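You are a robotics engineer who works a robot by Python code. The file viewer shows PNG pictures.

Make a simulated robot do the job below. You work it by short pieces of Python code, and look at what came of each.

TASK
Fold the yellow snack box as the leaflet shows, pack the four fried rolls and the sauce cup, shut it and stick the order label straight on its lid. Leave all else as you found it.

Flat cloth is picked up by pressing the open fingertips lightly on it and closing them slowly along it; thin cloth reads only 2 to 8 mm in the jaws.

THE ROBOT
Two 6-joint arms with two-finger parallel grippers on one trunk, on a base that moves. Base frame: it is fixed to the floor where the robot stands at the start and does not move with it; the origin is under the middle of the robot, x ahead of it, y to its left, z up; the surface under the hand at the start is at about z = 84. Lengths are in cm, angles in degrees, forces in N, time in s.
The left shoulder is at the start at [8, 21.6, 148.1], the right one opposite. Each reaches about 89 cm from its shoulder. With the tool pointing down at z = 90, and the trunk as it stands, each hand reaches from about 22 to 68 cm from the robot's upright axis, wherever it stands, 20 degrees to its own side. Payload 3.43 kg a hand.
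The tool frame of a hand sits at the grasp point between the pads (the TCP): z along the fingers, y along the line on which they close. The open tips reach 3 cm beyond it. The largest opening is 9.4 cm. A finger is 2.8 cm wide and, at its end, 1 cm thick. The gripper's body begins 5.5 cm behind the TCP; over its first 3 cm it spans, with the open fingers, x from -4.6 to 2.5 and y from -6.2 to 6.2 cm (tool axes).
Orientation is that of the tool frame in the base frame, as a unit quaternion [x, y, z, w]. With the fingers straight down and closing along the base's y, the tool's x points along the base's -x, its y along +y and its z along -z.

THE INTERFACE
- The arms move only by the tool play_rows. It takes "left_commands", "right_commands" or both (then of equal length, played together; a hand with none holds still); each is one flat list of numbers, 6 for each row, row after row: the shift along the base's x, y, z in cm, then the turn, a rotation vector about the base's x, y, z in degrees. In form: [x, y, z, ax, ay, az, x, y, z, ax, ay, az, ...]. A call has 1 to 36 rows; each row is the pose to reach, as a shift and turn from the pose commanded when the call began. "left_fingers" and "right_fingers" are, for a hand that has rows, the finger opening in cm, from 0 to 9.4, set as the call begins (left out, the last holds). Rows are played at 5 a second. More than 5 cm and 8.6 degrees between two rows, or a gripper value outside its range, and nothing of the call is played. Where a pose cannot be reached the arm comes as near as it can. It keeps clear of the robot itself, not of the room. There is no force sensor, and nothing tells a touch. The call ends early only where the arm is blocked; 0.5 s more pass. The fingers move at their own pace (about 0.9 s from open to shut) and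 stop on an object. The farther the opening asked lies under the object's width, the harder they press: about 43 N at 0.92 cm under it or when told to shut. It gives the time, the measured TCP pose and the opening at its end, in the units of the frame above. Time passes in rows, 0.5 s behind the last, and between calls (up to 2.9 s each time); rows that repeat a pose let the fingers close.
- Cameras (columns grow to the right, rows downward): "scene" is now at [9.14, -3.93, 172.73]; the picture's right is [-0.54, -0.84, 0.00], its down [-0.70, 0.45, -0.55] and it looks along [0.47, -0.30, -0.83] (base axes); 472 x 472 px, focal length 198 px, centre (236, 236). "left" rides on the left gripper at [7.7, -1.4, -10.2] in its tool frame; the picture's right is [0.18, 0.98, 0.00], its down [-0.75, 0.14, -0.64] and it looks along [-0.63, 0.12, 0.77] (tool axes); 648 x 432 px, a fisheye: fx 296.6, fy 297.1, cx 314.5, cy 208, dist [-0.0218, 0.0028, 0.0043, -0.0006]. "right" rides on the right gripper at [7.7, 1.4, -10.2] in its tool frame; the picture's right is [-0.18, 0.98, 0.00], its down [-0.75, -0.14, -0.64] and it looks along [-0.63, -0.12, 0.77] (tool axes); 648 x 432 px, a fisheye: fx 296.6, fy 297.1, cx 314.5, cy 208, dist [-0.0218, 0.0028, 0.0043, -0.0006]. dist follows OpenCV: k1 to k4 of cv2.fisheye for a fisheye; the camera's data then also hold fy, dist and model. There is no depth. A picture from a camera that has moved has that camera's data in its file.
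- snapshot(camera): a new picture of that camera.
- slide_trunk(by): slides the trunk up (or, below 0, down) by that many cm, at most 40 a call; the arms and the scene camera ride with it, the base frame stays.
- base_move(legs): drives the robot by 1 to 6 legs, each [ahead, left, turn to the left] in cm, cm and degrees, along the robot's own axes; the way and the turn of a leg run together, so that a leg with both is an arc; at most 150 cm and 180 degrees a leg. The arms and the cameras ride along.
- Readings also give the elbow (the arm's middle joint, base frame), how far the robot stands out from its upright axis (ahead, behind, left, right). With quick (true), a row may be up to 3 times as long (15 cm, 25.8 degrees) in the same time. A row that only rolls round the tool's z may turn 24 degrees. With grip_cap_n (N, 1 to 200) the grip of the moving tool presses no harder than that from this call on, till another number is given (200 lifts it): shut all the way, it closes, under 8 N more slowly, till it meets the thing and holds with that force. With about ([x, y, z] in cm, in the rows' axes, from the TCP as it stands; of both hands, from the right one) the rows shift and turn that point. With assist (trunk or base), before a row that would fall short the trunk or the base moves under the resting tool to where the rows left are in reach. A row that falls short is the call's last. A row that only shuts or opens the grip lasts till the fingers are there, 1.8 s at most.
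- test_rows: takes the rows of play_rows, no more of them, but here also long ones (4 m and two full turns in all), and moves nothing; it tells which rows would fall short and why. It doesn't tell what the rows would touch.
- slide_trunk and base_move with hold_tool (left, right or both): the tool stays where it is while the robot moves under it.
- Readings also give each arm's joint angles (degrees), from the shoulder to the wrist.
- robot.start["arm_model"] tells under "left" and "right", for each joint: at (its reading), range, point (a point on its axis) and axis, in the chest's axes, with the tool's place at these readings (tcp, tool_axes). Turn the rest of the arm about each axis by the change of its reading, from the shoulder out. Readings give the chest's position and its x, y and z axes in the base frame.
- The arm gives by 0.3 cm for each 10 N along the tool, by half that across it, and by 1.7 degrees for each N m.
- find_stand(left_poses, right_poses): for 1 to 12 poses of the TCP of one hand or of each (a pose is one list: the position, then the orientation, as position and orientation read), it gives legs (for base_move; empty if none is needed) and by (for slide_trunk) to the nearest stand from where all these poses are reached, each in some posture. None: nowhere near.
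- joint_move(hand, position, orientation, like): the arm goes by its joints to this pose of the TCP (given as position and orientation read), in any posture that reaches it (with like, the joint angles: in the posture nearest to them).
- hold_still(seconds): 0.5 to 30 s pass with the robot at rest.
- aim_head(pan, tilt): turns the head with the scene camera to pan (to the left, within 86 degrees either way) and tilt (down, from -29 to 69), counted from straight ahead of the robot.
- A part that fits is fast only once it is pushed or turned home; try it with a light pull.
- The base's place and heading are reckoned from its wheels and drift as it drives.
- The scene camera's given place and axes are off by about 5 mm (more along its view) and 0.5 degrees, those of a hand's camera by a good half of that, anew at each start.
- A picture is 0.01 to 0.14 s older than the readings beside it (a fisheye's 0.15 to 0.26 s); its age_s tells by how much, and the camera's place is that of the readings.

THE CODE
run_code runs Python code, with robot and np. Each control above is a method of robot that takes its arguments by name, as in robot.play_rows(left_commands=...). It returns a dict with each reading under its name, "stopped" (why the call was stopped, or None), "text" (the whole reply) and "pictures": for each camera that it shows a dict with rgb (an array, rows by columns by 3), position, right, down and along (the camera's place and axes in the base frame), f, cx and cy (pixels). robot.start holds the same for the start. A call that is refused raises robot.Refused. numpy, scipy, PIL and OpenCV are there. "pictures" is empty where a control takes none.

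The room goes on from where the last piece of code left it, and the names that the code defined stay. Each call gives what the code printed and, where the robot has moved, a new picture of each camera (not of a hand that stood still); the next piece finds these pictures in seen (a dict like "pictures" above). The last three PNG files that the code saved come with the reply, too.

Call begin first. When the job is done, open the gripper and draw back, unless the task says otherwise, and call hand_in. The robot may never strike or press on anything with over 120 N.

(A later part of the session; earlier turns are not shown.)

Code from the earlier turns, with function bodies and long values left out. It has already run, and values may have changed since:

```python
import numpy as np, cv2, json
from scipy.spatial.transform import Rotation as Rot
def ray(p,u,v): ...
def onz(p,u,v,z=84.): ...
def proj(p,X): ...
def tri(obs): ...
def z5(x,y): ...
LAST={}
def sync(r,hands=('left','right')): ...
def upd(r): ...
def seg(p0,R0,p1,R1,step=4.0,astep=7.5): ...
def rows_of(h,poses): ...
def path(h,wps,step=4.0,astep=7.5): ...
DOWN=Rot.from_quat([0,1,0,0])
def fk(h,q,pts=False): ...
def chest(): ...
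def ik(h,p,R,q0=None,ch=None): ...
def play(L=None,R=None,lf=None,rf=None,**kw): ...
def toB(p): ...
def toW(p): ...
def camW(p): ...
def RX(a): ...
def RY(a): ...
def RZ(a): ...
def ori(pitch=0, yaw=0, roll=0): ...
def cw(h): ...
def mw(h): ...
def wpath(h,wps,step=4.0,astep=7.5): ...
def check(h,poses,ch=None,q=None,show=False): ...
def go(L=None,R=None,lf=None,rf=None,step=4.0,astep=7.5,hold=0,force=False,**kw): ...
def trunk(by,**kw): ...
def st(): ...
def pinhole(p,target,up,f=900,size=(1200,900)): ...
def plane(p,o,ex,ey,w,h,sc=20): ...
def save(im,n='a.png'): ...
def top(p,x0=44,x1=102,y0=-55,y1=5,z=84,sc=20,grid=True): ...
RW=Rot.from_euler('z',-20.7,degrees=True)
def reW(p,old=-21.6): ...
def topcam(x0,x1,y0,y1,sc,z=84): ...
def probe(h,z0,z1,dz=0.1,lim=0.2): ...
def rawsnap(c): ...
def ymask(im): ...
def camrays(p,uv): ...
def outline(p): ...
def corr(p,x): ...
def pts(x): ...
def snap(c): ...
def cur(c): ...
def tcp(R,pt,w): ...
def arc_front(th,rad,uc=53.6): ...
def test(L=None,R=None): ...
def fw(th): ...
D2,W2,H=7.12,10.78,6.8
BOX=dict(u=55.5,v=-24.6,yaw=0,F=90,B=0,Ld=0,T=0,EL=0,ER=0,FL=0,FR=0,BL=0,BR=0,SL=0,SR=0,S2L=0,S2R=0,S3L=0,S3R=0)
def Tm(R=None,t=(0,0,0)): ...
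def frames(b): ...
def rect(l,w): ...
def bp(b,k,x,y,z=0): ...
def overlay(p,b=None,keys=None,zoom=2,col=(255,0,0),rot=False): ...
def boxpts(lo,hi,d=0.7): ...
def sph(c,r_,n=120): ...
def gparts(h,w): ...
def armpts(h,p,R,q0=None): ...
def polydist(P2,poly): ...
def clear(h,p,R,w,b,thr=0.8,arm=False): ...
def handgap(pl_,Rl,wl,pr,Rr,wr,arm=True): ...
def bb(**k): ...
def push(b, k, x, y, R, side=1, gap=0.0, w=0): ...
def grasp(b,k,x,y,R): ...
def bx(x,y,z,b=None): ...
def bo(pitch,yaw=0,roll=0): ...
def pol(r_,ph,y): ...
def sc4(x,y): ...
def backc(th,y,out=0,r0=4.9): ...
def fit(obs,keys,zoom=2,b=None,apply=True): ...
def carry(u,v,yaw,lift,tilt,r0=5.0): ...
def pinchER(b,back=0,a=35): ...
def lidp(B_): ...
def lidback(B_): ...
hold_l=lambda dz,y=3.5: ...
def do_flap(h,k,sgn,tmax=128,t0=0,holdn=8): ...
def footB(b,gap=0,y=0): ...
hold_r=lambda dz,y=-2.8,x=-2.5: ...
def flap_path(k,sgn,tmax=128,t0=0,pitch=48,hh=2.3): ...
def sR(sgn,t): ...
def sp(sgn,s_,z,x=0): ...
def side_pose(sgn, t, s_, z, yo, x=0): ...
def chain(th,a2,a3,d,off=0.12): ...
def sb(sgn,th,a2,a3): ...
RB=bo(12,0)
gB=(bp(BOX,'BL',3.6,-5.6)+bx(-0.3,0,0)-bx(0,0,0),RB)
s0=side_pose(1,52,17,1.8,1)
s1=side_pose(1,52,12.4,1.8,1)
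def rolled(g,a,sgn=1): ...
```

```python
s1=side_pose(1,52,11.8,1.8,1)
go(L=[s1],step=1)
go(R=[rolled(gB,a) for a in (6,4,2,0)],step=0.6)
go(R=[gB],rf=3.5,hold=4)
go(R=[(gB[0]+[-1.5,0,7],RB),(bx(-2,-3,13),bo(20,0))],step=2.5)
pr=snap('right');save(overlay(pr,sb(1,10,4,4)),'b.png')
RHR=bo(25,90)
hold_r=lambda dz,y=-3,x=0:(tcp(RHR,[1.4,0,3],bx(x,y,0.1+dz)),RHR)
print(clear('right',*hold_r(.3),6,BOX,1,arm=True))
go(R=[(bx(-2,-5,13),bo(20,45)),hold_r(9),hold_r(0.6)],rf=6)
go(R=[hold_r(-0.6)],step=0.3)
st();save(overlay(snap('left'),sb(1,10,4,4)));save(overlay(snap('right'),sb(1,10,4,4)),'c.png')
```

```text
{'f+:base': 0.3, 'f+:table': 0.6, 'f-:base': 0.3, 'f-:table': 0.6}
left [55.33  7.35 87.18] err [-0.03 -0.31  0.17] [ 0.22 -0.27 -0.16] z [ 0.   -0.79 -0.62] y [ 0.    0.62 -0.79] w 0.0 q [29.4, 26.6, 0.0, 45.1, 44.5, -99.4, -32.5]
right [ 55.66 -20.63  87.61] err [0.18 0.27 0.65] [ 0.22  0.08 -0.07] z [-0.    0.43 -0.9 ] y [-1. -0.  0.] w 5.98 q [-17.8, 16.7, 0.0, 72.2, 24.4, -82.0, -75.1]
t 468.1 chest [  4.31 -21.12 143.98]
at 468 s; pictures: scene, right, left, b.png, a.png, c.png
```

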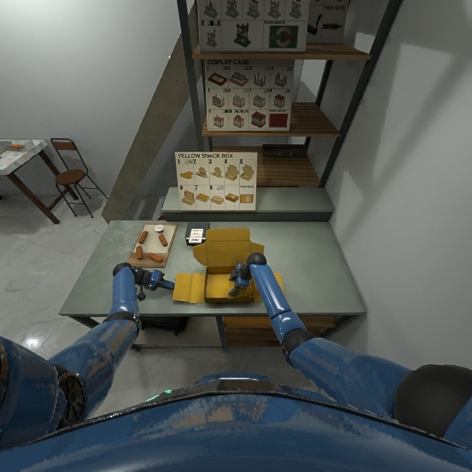

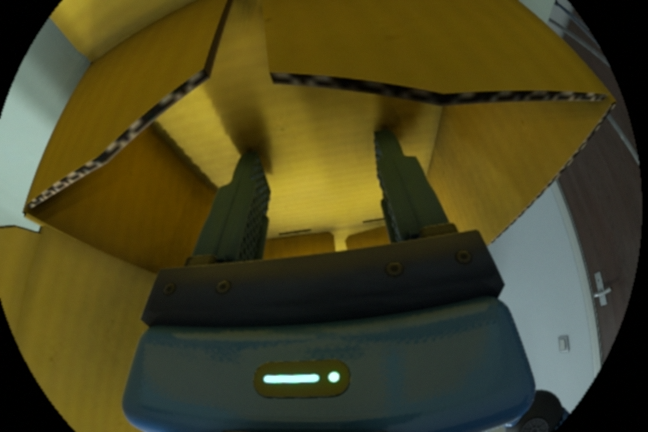

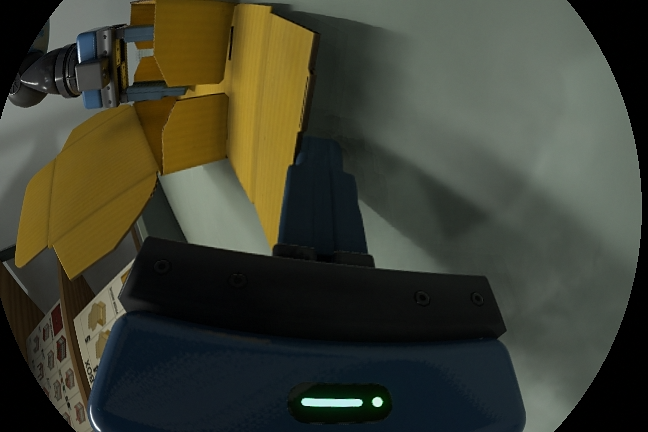

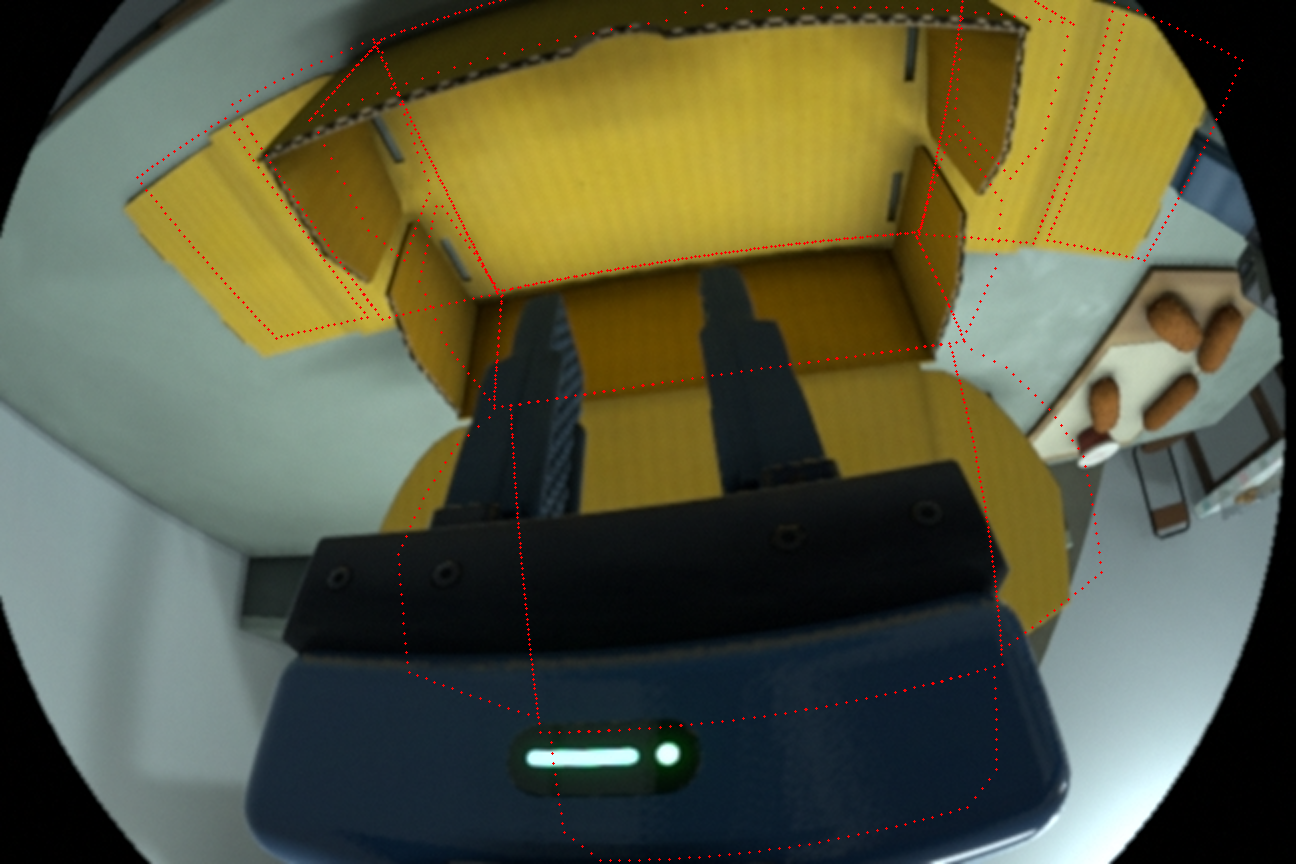

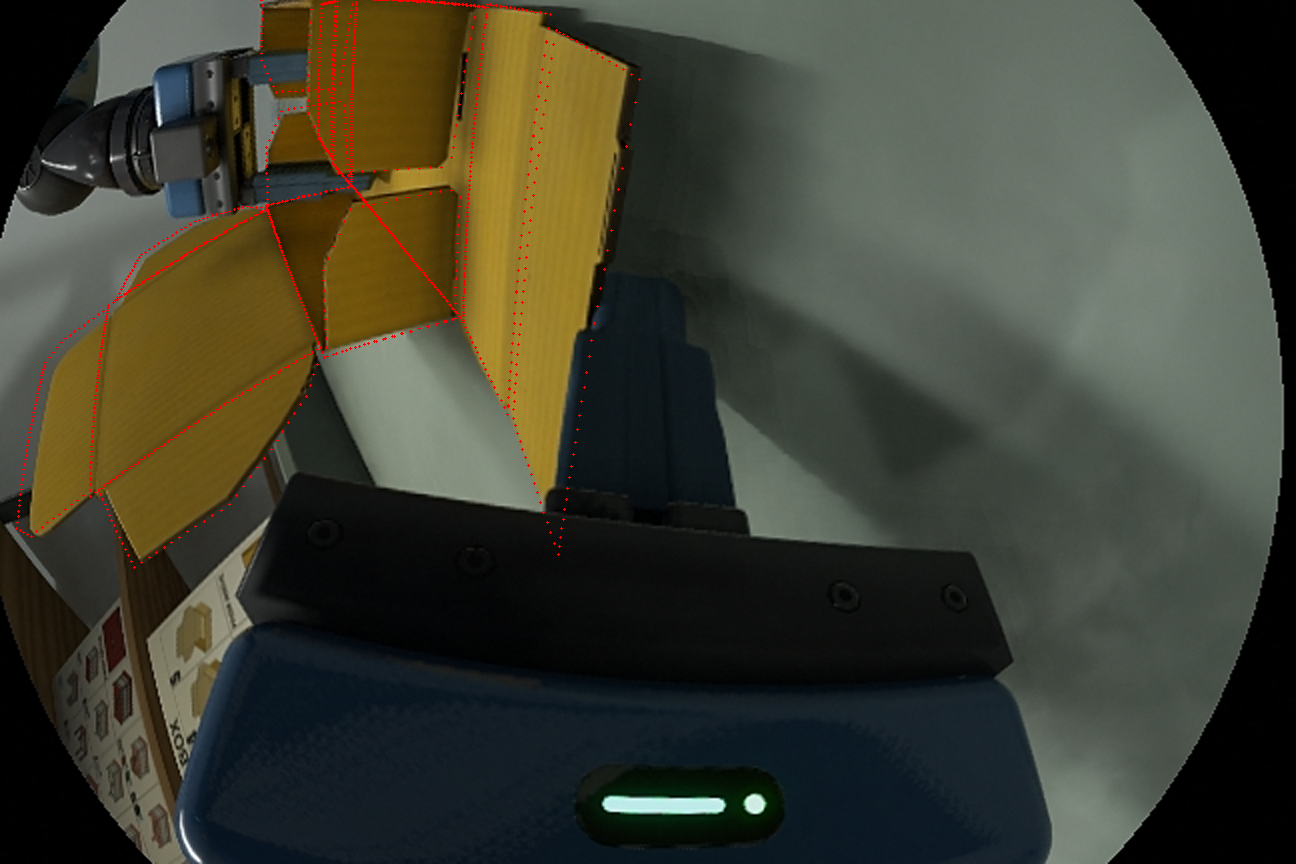

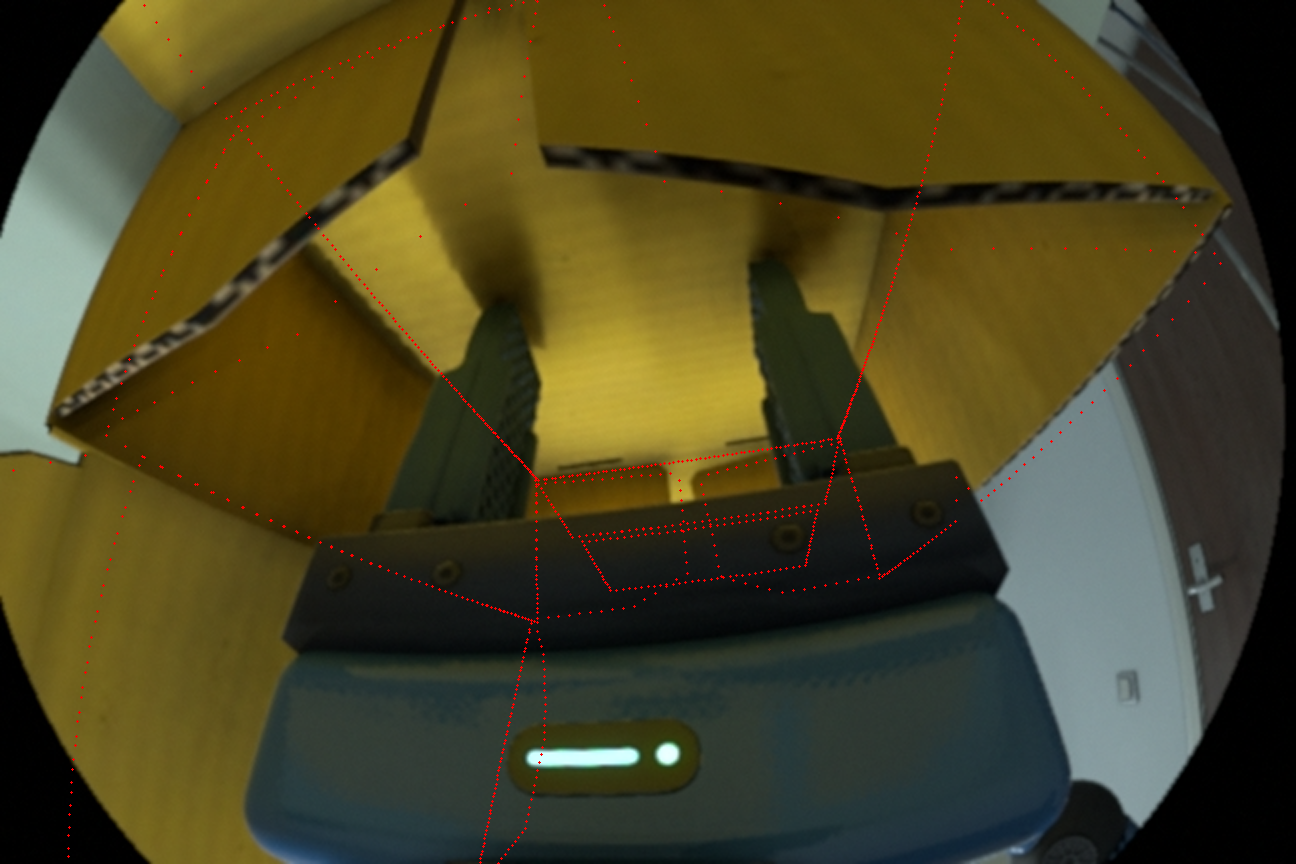

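```python
pl=snap('left');pr2=snap('right')
BOX.update(SL=8,S2L=3,S3L=3)
fit([(pl,'BL',0,-.3,457,316),(pl,'BL',0,-6.65,325,349),(pl,'FL',6.7,5,338,172),(pl,'BL',6.7,-5,352,201),(pl,'S3L',6.55,6.55,628,65),(pl,'SL',H,7.25,543,14),(pl,'EL',5.85,-11.3,140,559),
(pr,'base',-2.27,10.2,909,80),(pr,'base',2.27,10.2,897,173),(pr,'base',5.25,10.2,892,221),(pr,'base',-2.27,-10.2,399,161),(pr,'base',2.27,-10.2,445,240),(pr,'base',5.25,-10.2,467,279),(pr,'S3R',6.55,-6.55,126,207),(pr,'S3R',6.55,6.55,266,356),
(pr2,'F',H,10.48,1228,203),(pr2,'B',H,-10.48,52,428),(pr2,'FR',6.7,-5,545,155),(pr2,'BR',6.7,5,415,148)],['u','v','yaw','SL','F','B','FR','BR','FL','BL','Ld'])
save(overlay(pl));save(overlay(pr2),'c.png')
```

```text
{'u': 56.06, 'v': -18.97, 'yaw': 1.8, 'SL': 8.37, 'F': 86.65, 'B': 89.14, 'FR': 91.57, 'BR': 88.82, 'FL': 90.59, 'BL': 87.42, 'Ld': -17.33} res [-4.9 -0.6 -1.   0.3 -1.4  1.1 -3.6  1.5  0.5  0.6 -4.6  0.6 -0.1  0.1  2.9 -2.4  3.8 -5.6  2.6 -5.1  9.2  0.2  7.  -1.6  8.   0.1  5.3 -1.5  5.4
 -1.6 -0.5 -6.  -5.5 -5.1  0.1 -0.   0.7 -0.4]
at 468 s; pictures: a.png, c.png
```

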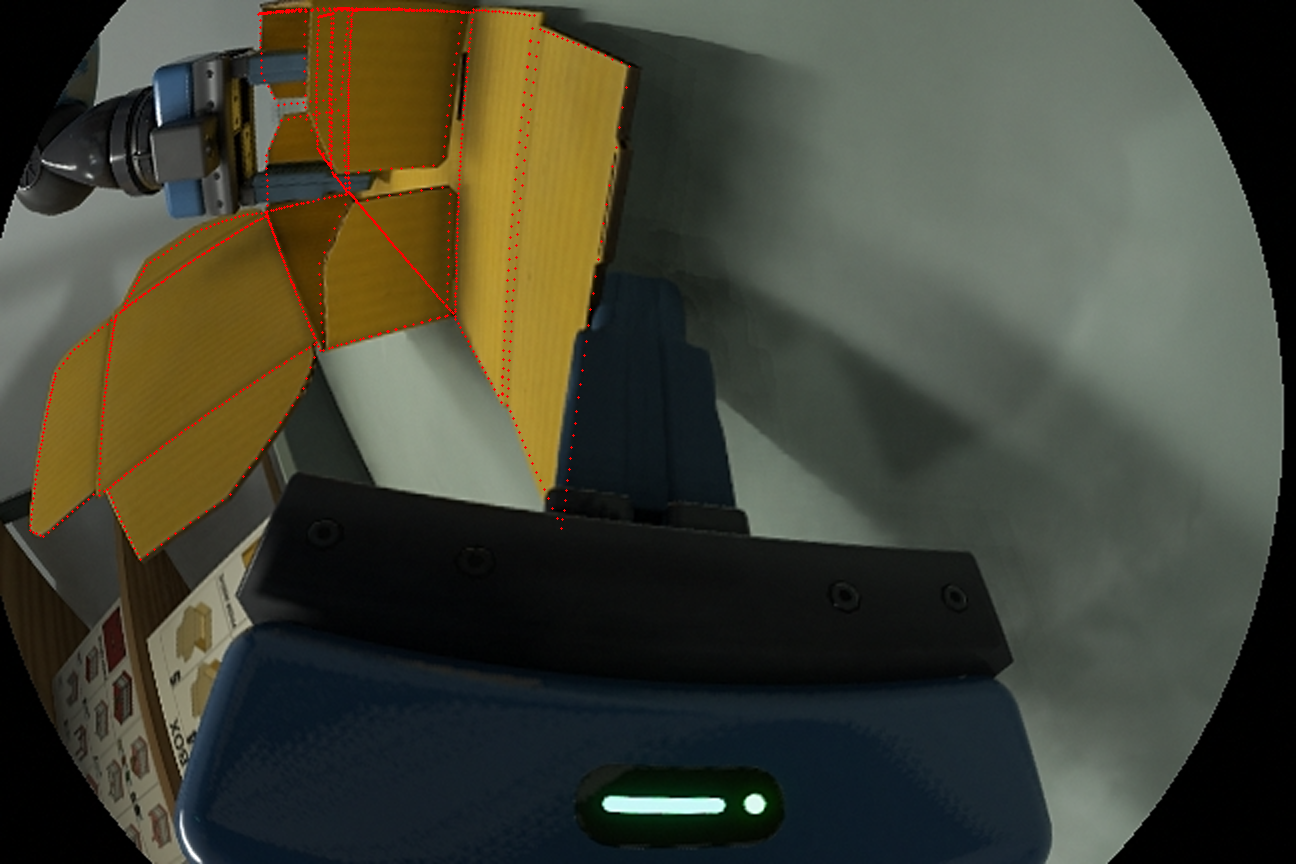

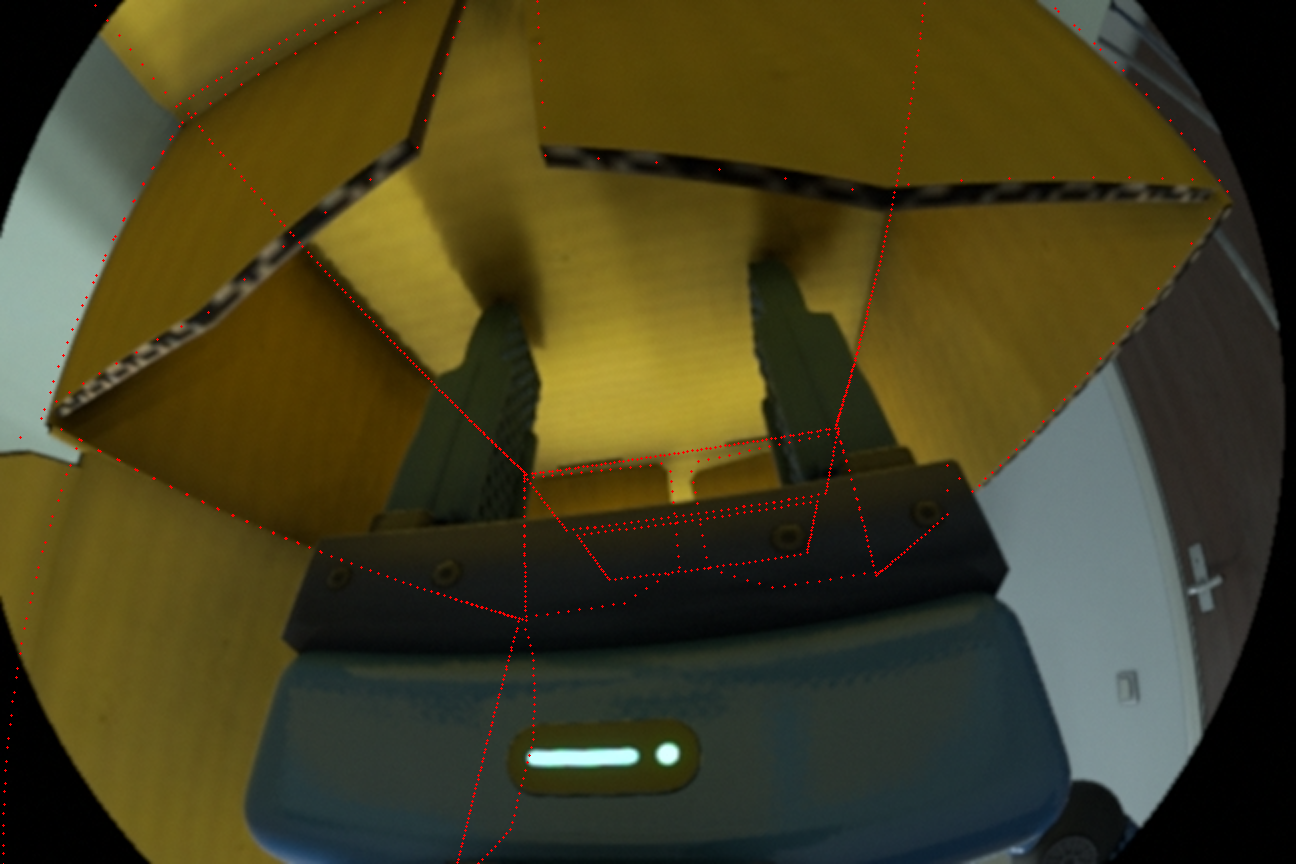

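```python
fit([(pl,'BL',0,-.3,457,316),(pl,'BL',0,-6.65,325,349),(pl,'FL',6.7,5,338,172),(pl,'BL',6.7,-5,352,201),(pl,'S3L',6.55,6.55,628,65),(pl,'SL',H,7.25,543,14),(pl,'EL',5.85,-11.3,140,559),(pl,'base',-2.27,10.2,460,120),(pl,'base',-5.25,10.2,466,53),
(pr2,'F',H,10.48,1228,203),(pr2,'B',H,-10.48,52,428),(pr2,'FR',6.7,-5,545,155),(pr2,'BR',6.7,5,415,148),(pr2,'base',2.27,10.2,621,461),(pr2,'base',5.25,10.2,558,469),(pr2,'base',-2.27,10.2,727,443)],['u','v','yaw','SL','F','B','FR','BR','FL','BL','Ld'])
def ramp_tip(th,a2,a3,t,inn):
    A=th+a2+a3;el=90-t
    if A<el: return chain(th,a2,a3,6.6)-inn*np.array([np.cos(np.radians(el)),np.sin(np.radians(el))])
    return chain(th,a2,a3,6.6-inn)
stg=[(8,3,3,52,1.2),(13,6,5,52,1.6),(20,9,8,52,2.0),(27,12,10,52,2.1),(35,15,13,52,2.1),(45,17,14,50,2.1),(55,17,14,47,2.1),(65,17,14,44,2.1)]
wp=[side_pose(1,t,*ramp_tip(th,a2,a3,t,inn),1) for th,a2,a3,t,inn in stg]
print(cw('left')[0],wp[0][0])
go(L=wp[1:],step=0.8,astep=3);st()
pl=snap('left');save(overlay(pl,sb(1,65,17,14)));save(overlay(snap('scene'),sb(1,65,17,14),zoom=4)[700:1600,500:1500],'b.png')
```

```text
{'u': 56.23, 'v': -18.72, 'yaw': 2.37, 'SL': 8.91, 'F': 82.67, 'B': 90.99, 'FR': 86.71, 'BR': 87.85, 'FL': 70.38, 'BL': 88.19, 'Ld': -18.92} res [-3.6  1.5 -0.4  0.7  0.4  1.  -0.6  0.5  0.7 -0.7 -4.1  0.6 -1.1  1.5 -0.6  2.3 -1.   1.9 -0.5 -1.9  1.7 -0.3  0.5 -0.1  0.1 -0.1  2.1 -1.6  1.5
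 -0.9 -0.1 -0.4]
[55.36  7.66 87.01] [55.13  7.94 87.03]
left [55.36 -2.85 97.14] err [-0.2  -0.32  0.16] [ 0.09 -0.09 -0.37] z [ 0.03 -0.69 -0.72] y [-0.02  0.72 -0.69] w 0.0 q [15.6, 13.0, 0.0, 87.9, 45.0, -106.7, -1.6]
right [ 55.68 -20.62  87.6 ] err [0.2  0.28 0.64] [ 0.22  0.08 -0.07] z [-0.    0.43 -0.9 ] y [-1. -0.  0.] w 5.98 q [-17.8, 16.7, 0.0, 72.2, 24.4, -82.0, -75.1]
t 473.4 chest [  4.34 -21.12 143.96]
at 473 s; pictures: scene, left, a.png, b.png
```

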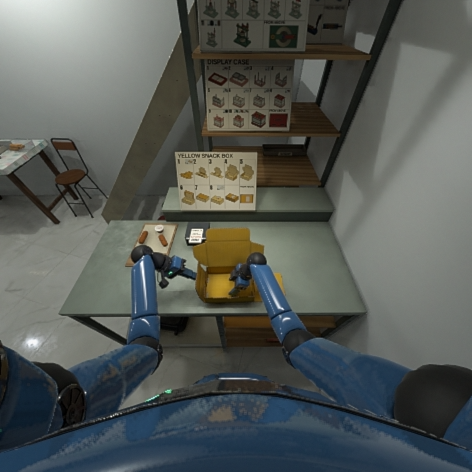

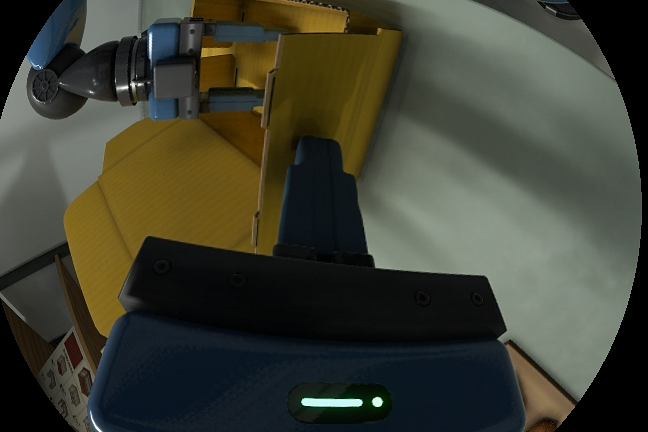

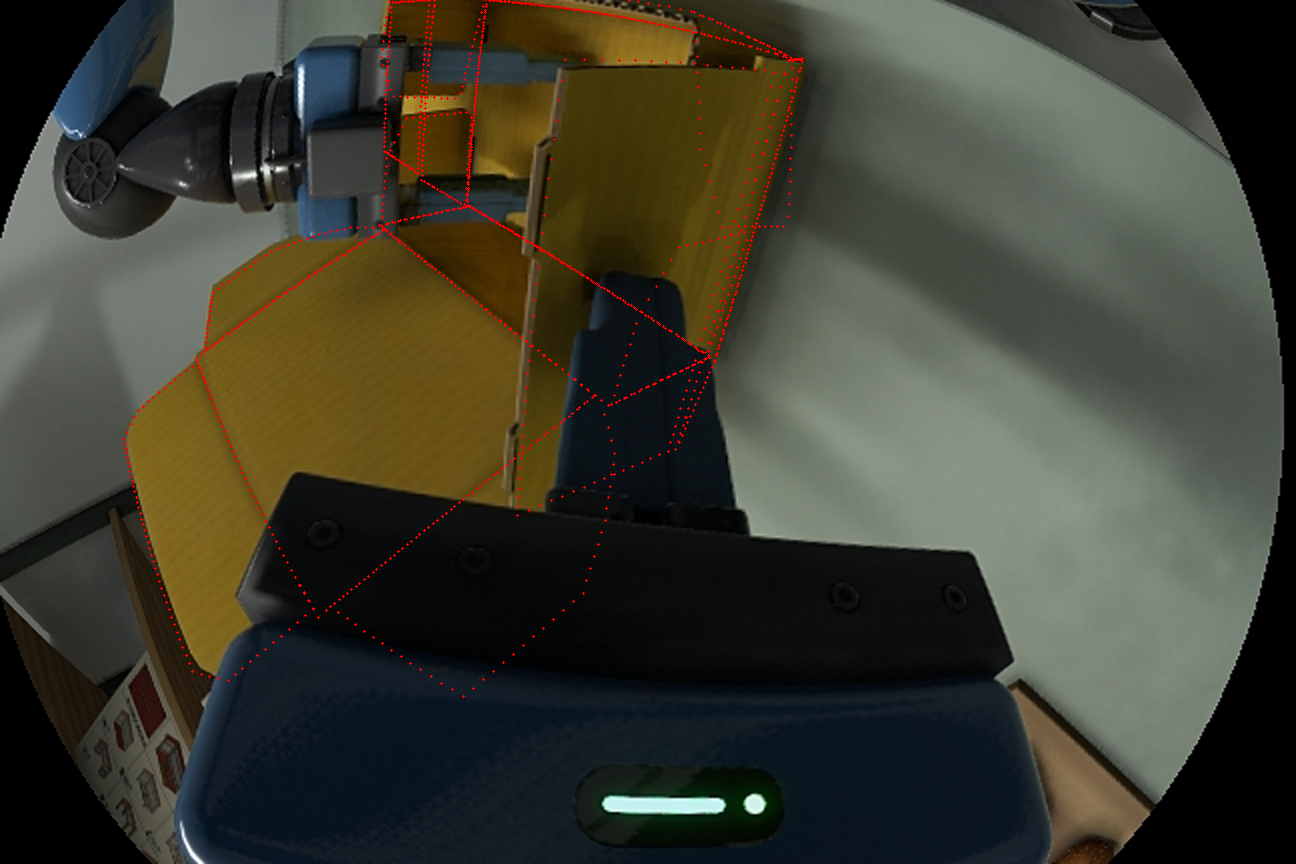

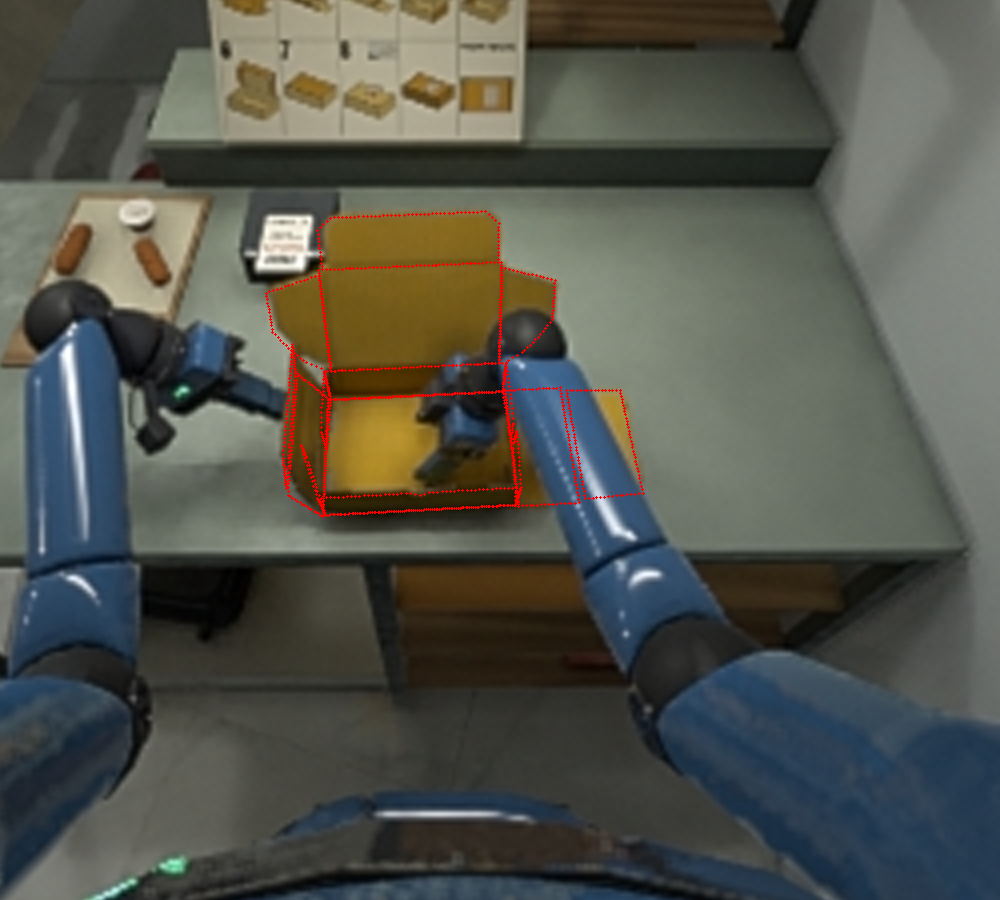

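```python
BOX.update(FL=88,F=85)
stg=[(75,17,14,42),(85,17,14,38),(90,20,16,33),(90,30,22,22),(90,40,27,12),(90,48,32,3)]
wp=[side_pose(1,t,*chain(th,a2,a3,4.5),1) for th,a2,a3,t in stg]
print([handgap(*g,0,*mw('right'),6) for g in wp]);test(L=wp)
go(L=wp[:3],step=0.8,astep=3);st()
save(overlay(snap('left'),sb(1,90,20,16)),'b.png')
go(L=wp[3:],step=0.8,astep=3);st()
pl=snap('left');save(overlay(pl,sb(1,90,48,32)));save(overlay(snap('right'),sb(1,90,48,32)),'c.png')
```

```text
[11.8, 9.7, 8.3, 7.4, 6.8, 4.8]
every row is in reach
left [55.62 -8.25 97.31] err [-0.18  0.02  0.  ] [ 0.07 -0.2  -0.22] z [ 0.02 -0.54 -0.84] y [-0.03  0.84 -0.54] w 0.0 q [4.0, 11.7, 0.0, 94.5, 33.9, -104.0, 7.8]
right [ 55.68 -20.62  87.6 ] err [0.2  0.28 0.64] [ 0.22  0.08 -0.07] z [-0.    0.43 -0.9 ] y [-1. -0.  0.] w 5.98 q [-17.8, 16.7, 0.0, 72.3, 24.3, -82.1, -75.0]
t 475.4 chest [  4.34 -21.11 143.96]
left [ 55.72 -11.81  95.38] err [-0.22 -0.07  0.11] [ 0.37 -0.19 -0.44] z [ 0.01 -0.05 -1.  ] y [-0.03  1.   -0.05] w 0.0 q [-13.9, 15.0, 0.0, 92.3, 2.6, -106.4, 17.4]
right [ 55.69 -20.63  87.6 ] err [0.2  0.27 0.64] [ 0.32 -0.01  0.07] z [-0.    0.43 -0.9 ] y [-1.   -0.01 -0.  ] w 5.98 q [-17.8, 16.7, 0.0, 72.2, 24.4, -82.0, -75.1]
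t 478.0 chest [  4.34 -21.14 143.96]
at 478 s; pictures: scene, left, b.png, a.png, c.png
```

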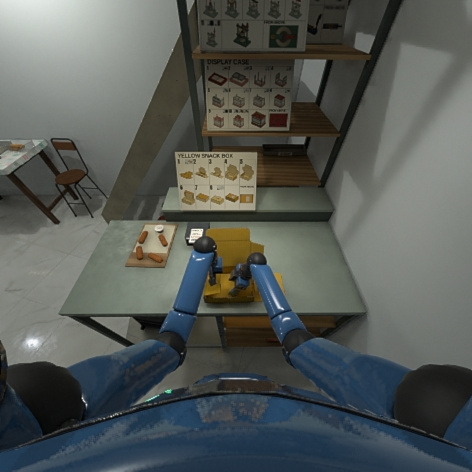

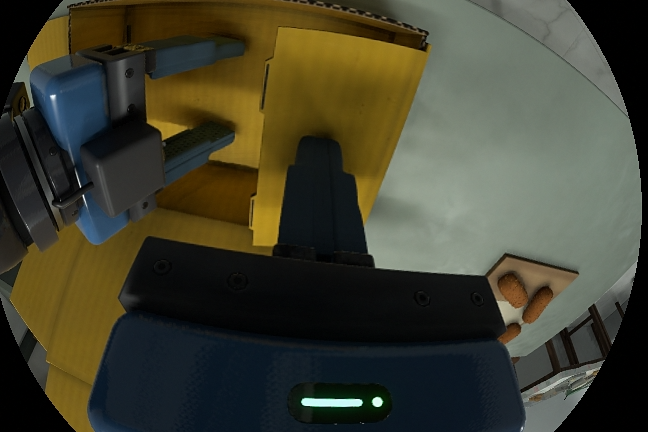

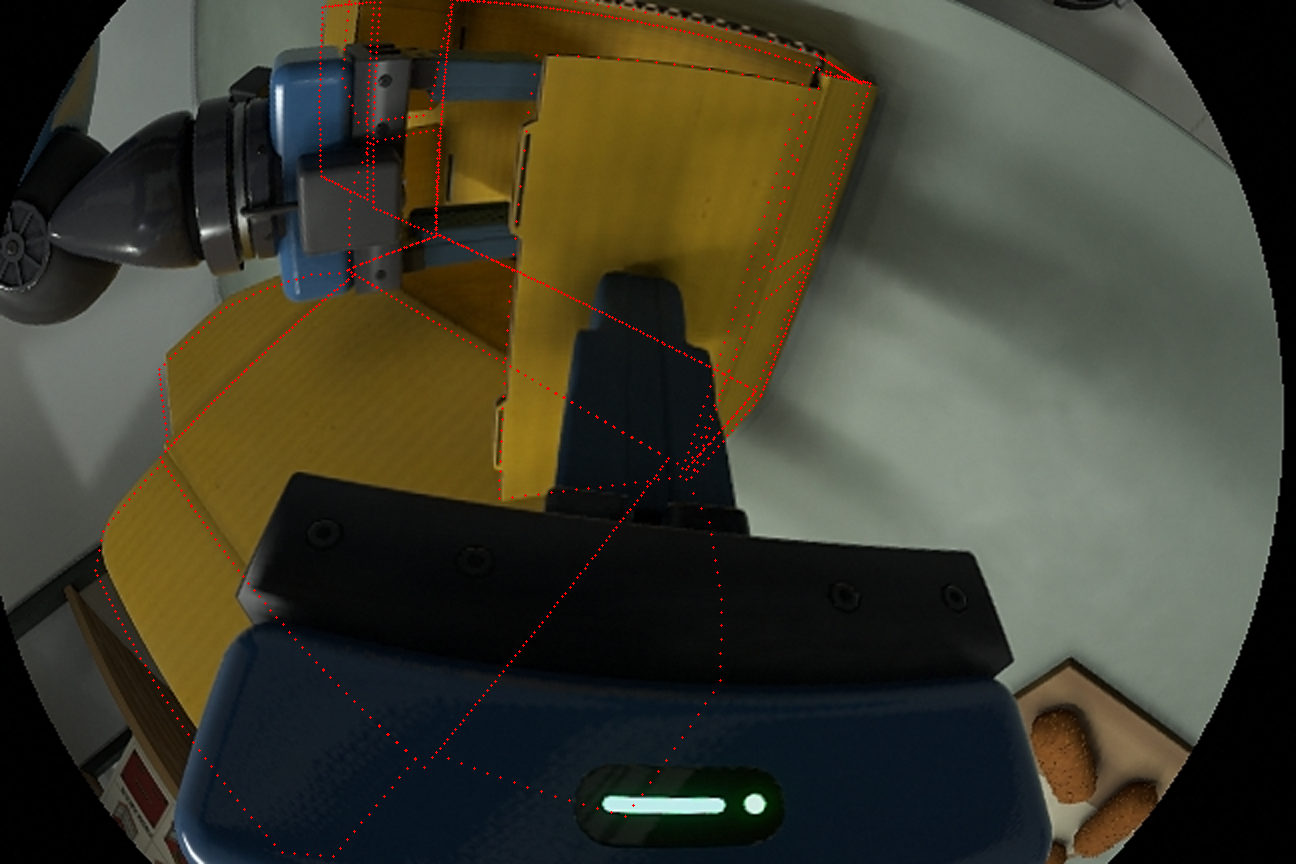

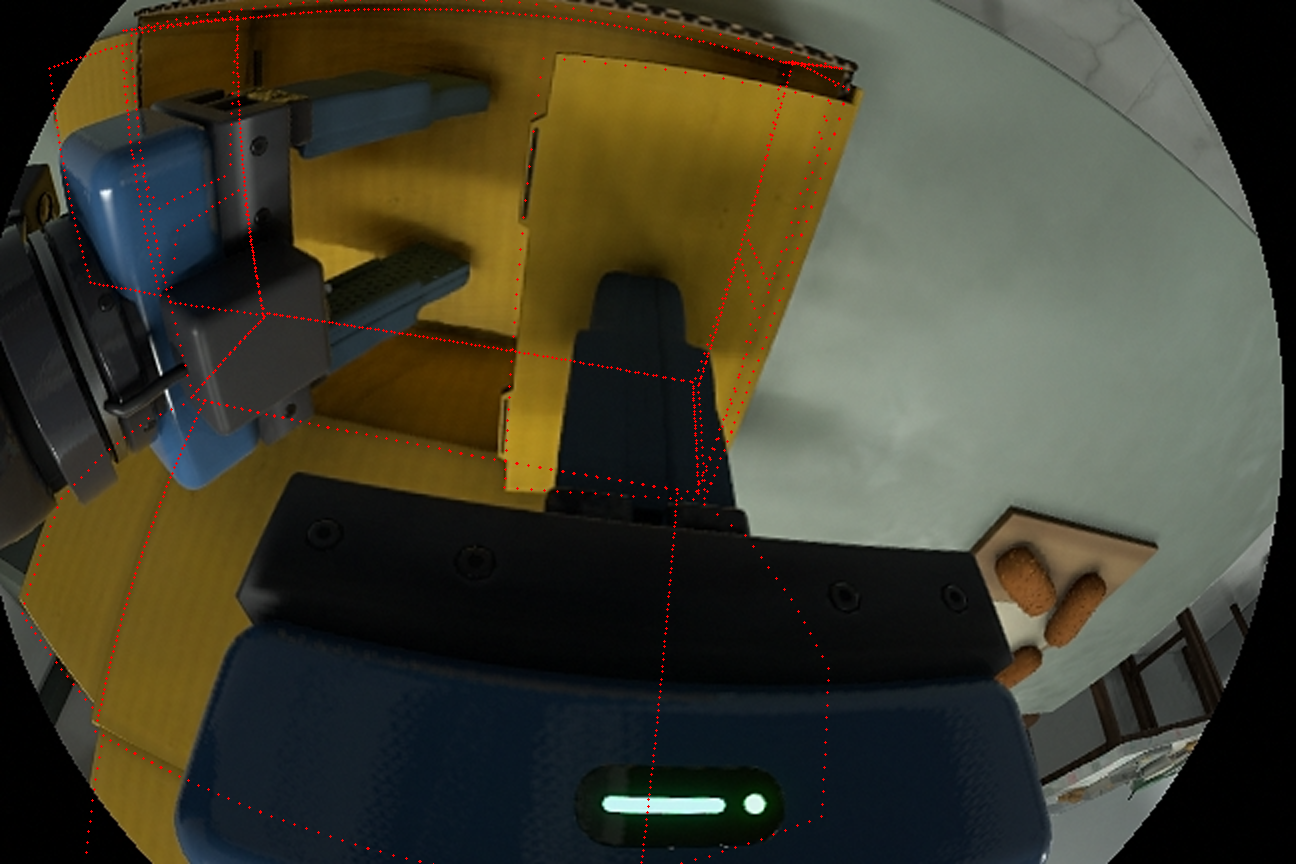

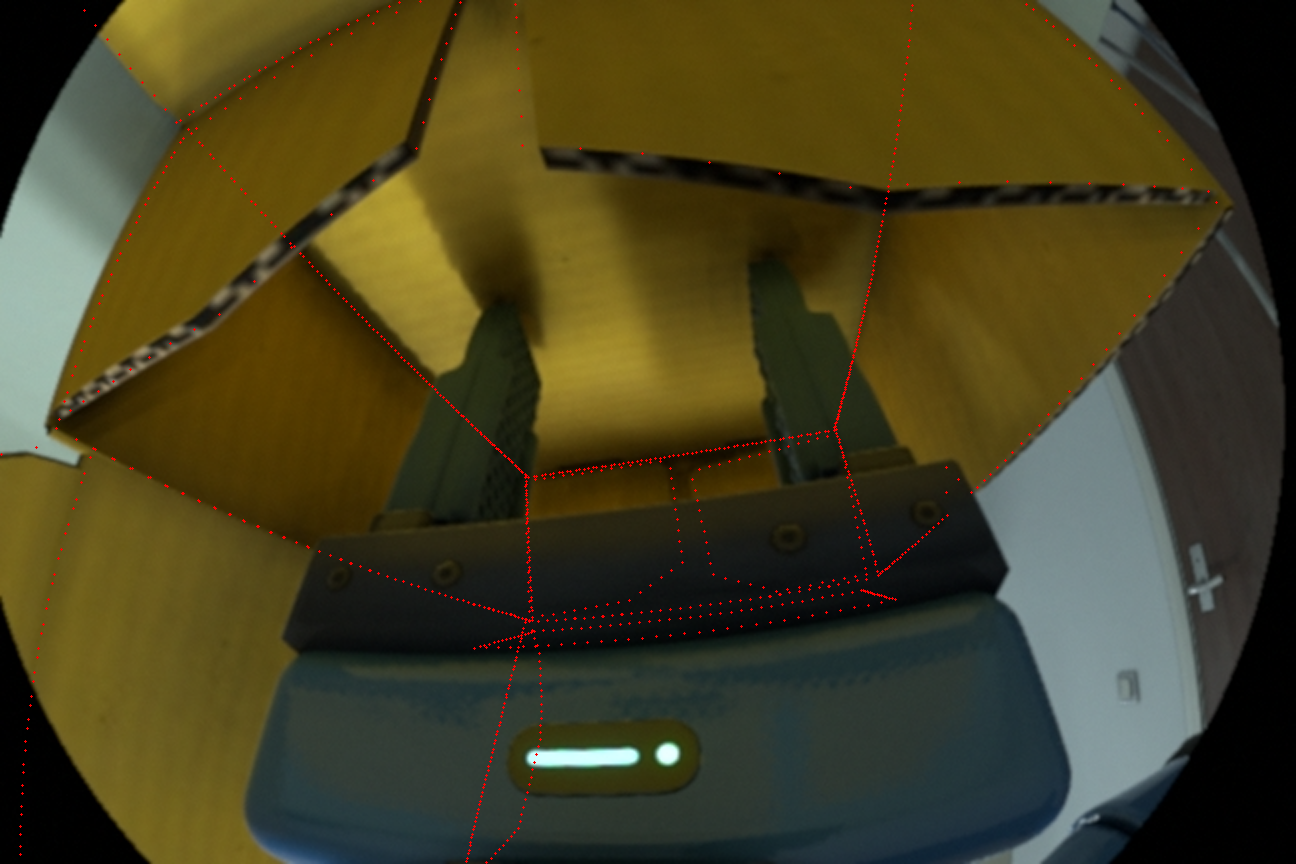

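```python
def jaw_pose(sgn,s_in,z,w,t=0,x=0): return side_pose(sgn,t,s_in,z,w/2,x)
c=chain(90,48,32,4.5);z0=c[1]
for w in (1.2,2.4,3.6,4.8):
    g=jaw_pose(1,c[0]+1,z0,w)
    go(L=[g],lf=w,step=0.25,hold=2);print(LAST['left_grip_width'])
st();save(overlay(snap('left'),sb(1,90,48,32)))
```

```text
1.22
2.4
3.6
4.8
left [55.8  -9.53 95.5 ] err [-0.05 -0.04  0.17] [-0.4  -0.32 -0.43] z [ 0.01 -0.01 -1.  ] y [-0.03  1.   -0.01] w 4.8 q [-12.0, 14.5, 0.0, 93.2, 0.3, -107.4, 14.8]
right [ 55.69 -20.63  87.6 ] err [0.2  0.27 0.64] [ 0.32 -0.01  0.07] z [-0.    0.43 -0.9 ] y [-1.   -0.01 -0.  ] w 5.98 q [-17.8, 16.7, 0.0, 72.2, 24.4, -82.0, -75.1]
t 482.2 chest [  4.33 -21.14 143.96]
at 482 s; pictures: scene, left, a.png
```

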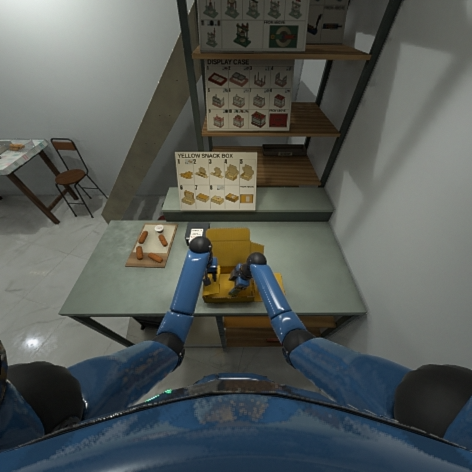

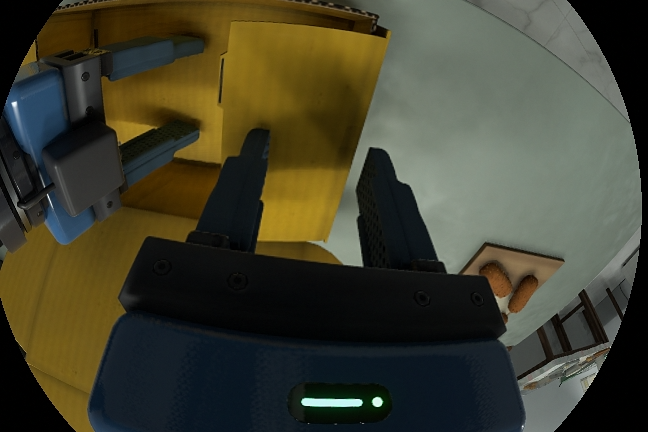

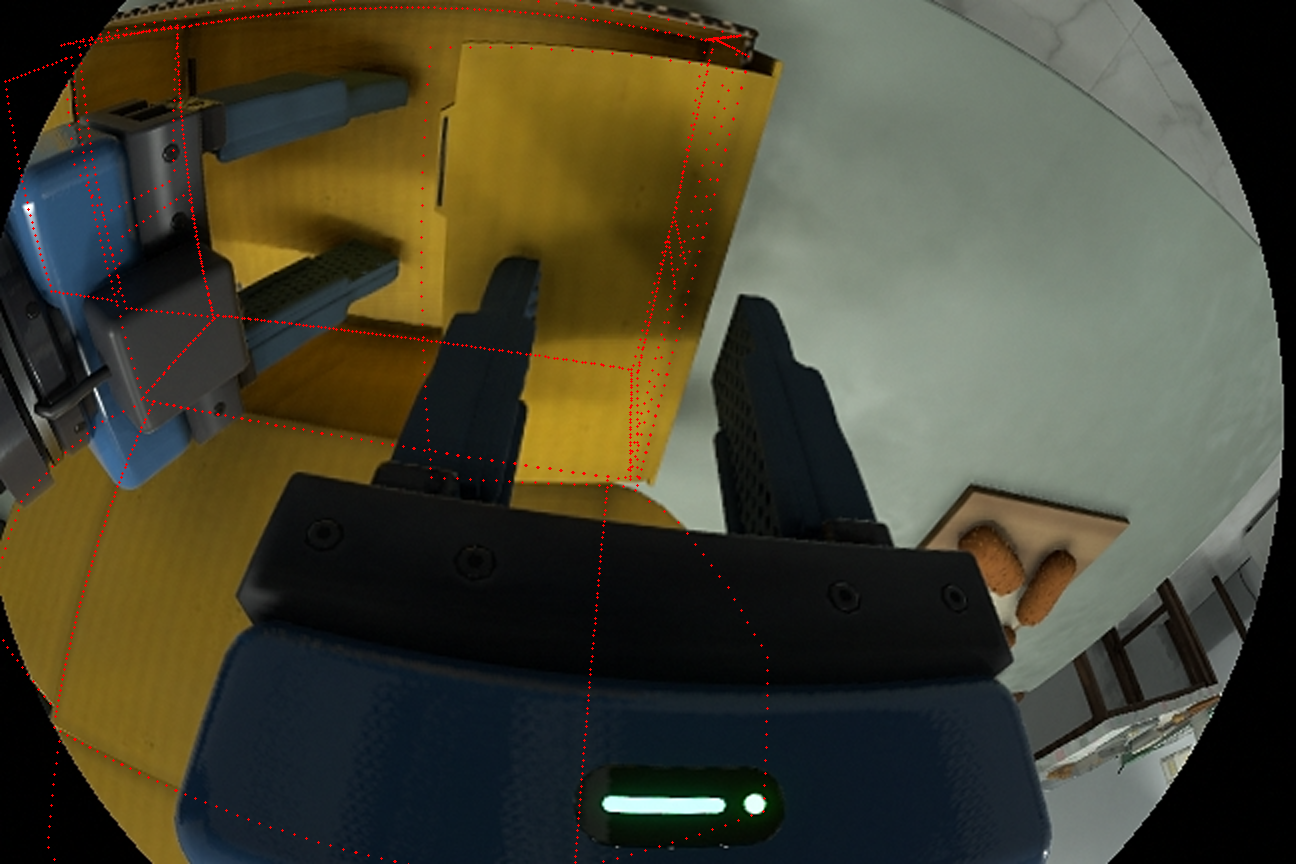

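```python
import inspect
st()
print(BOX)
p=snap('scene')
save(overlay(p,sb(1,90,48,32),zoom=4)[700:1600,500:1500],'a.png')
p=snap('left')
save(overlay(p,sb(1,90,48,32),zoom=2),'b.png')
p=snap('right')
save(overlay(p,sb(1,90,48,32),zoom=2),'c.png')
```

```text
left [55.8  -9.53 95.5 ] err [-0.05 -0.04  0.17] [-0.4  -0.32 -0.43] z [ 0.01 -0.01 -1.  ] y [-0.03  1.   -0.01] w 4.8 q [-12.0, 14.5, 0.0, 93.2, 0.3, -107.4, 14.8]
right [ 55.69 -20.63  87.6 ] err [0.2  0.27 0.64] [ 0.32 -0.01  0.07] z [-0.    0.43 -0.9 ] y [-1.   -0.01 -0.  ] w 5.98 q [-17.8, 16.7, 0.0, 72.2, 24.4, -82.0, -75.1]
t 482.2 chest [  4.33 -21.14 143.96]
{'u': 56.23, 'v': -18.72, 'yaw': 2.37, 'F': 85, 'B': 90.99, 'Ld': -18.92, 'T': 0, 'EL': 0, 'ER': 0, 'FL': 88, 'FR': 86.71, 'BL': 88.19, 'BR': 87.85, 'SL': 8.91, 'SR': 0, 'S2L': 3, 'S2R': 0, 'S3L': 3, 'S3R': 0}
at 482 s; pictures: a.png, b.png, c.png
```

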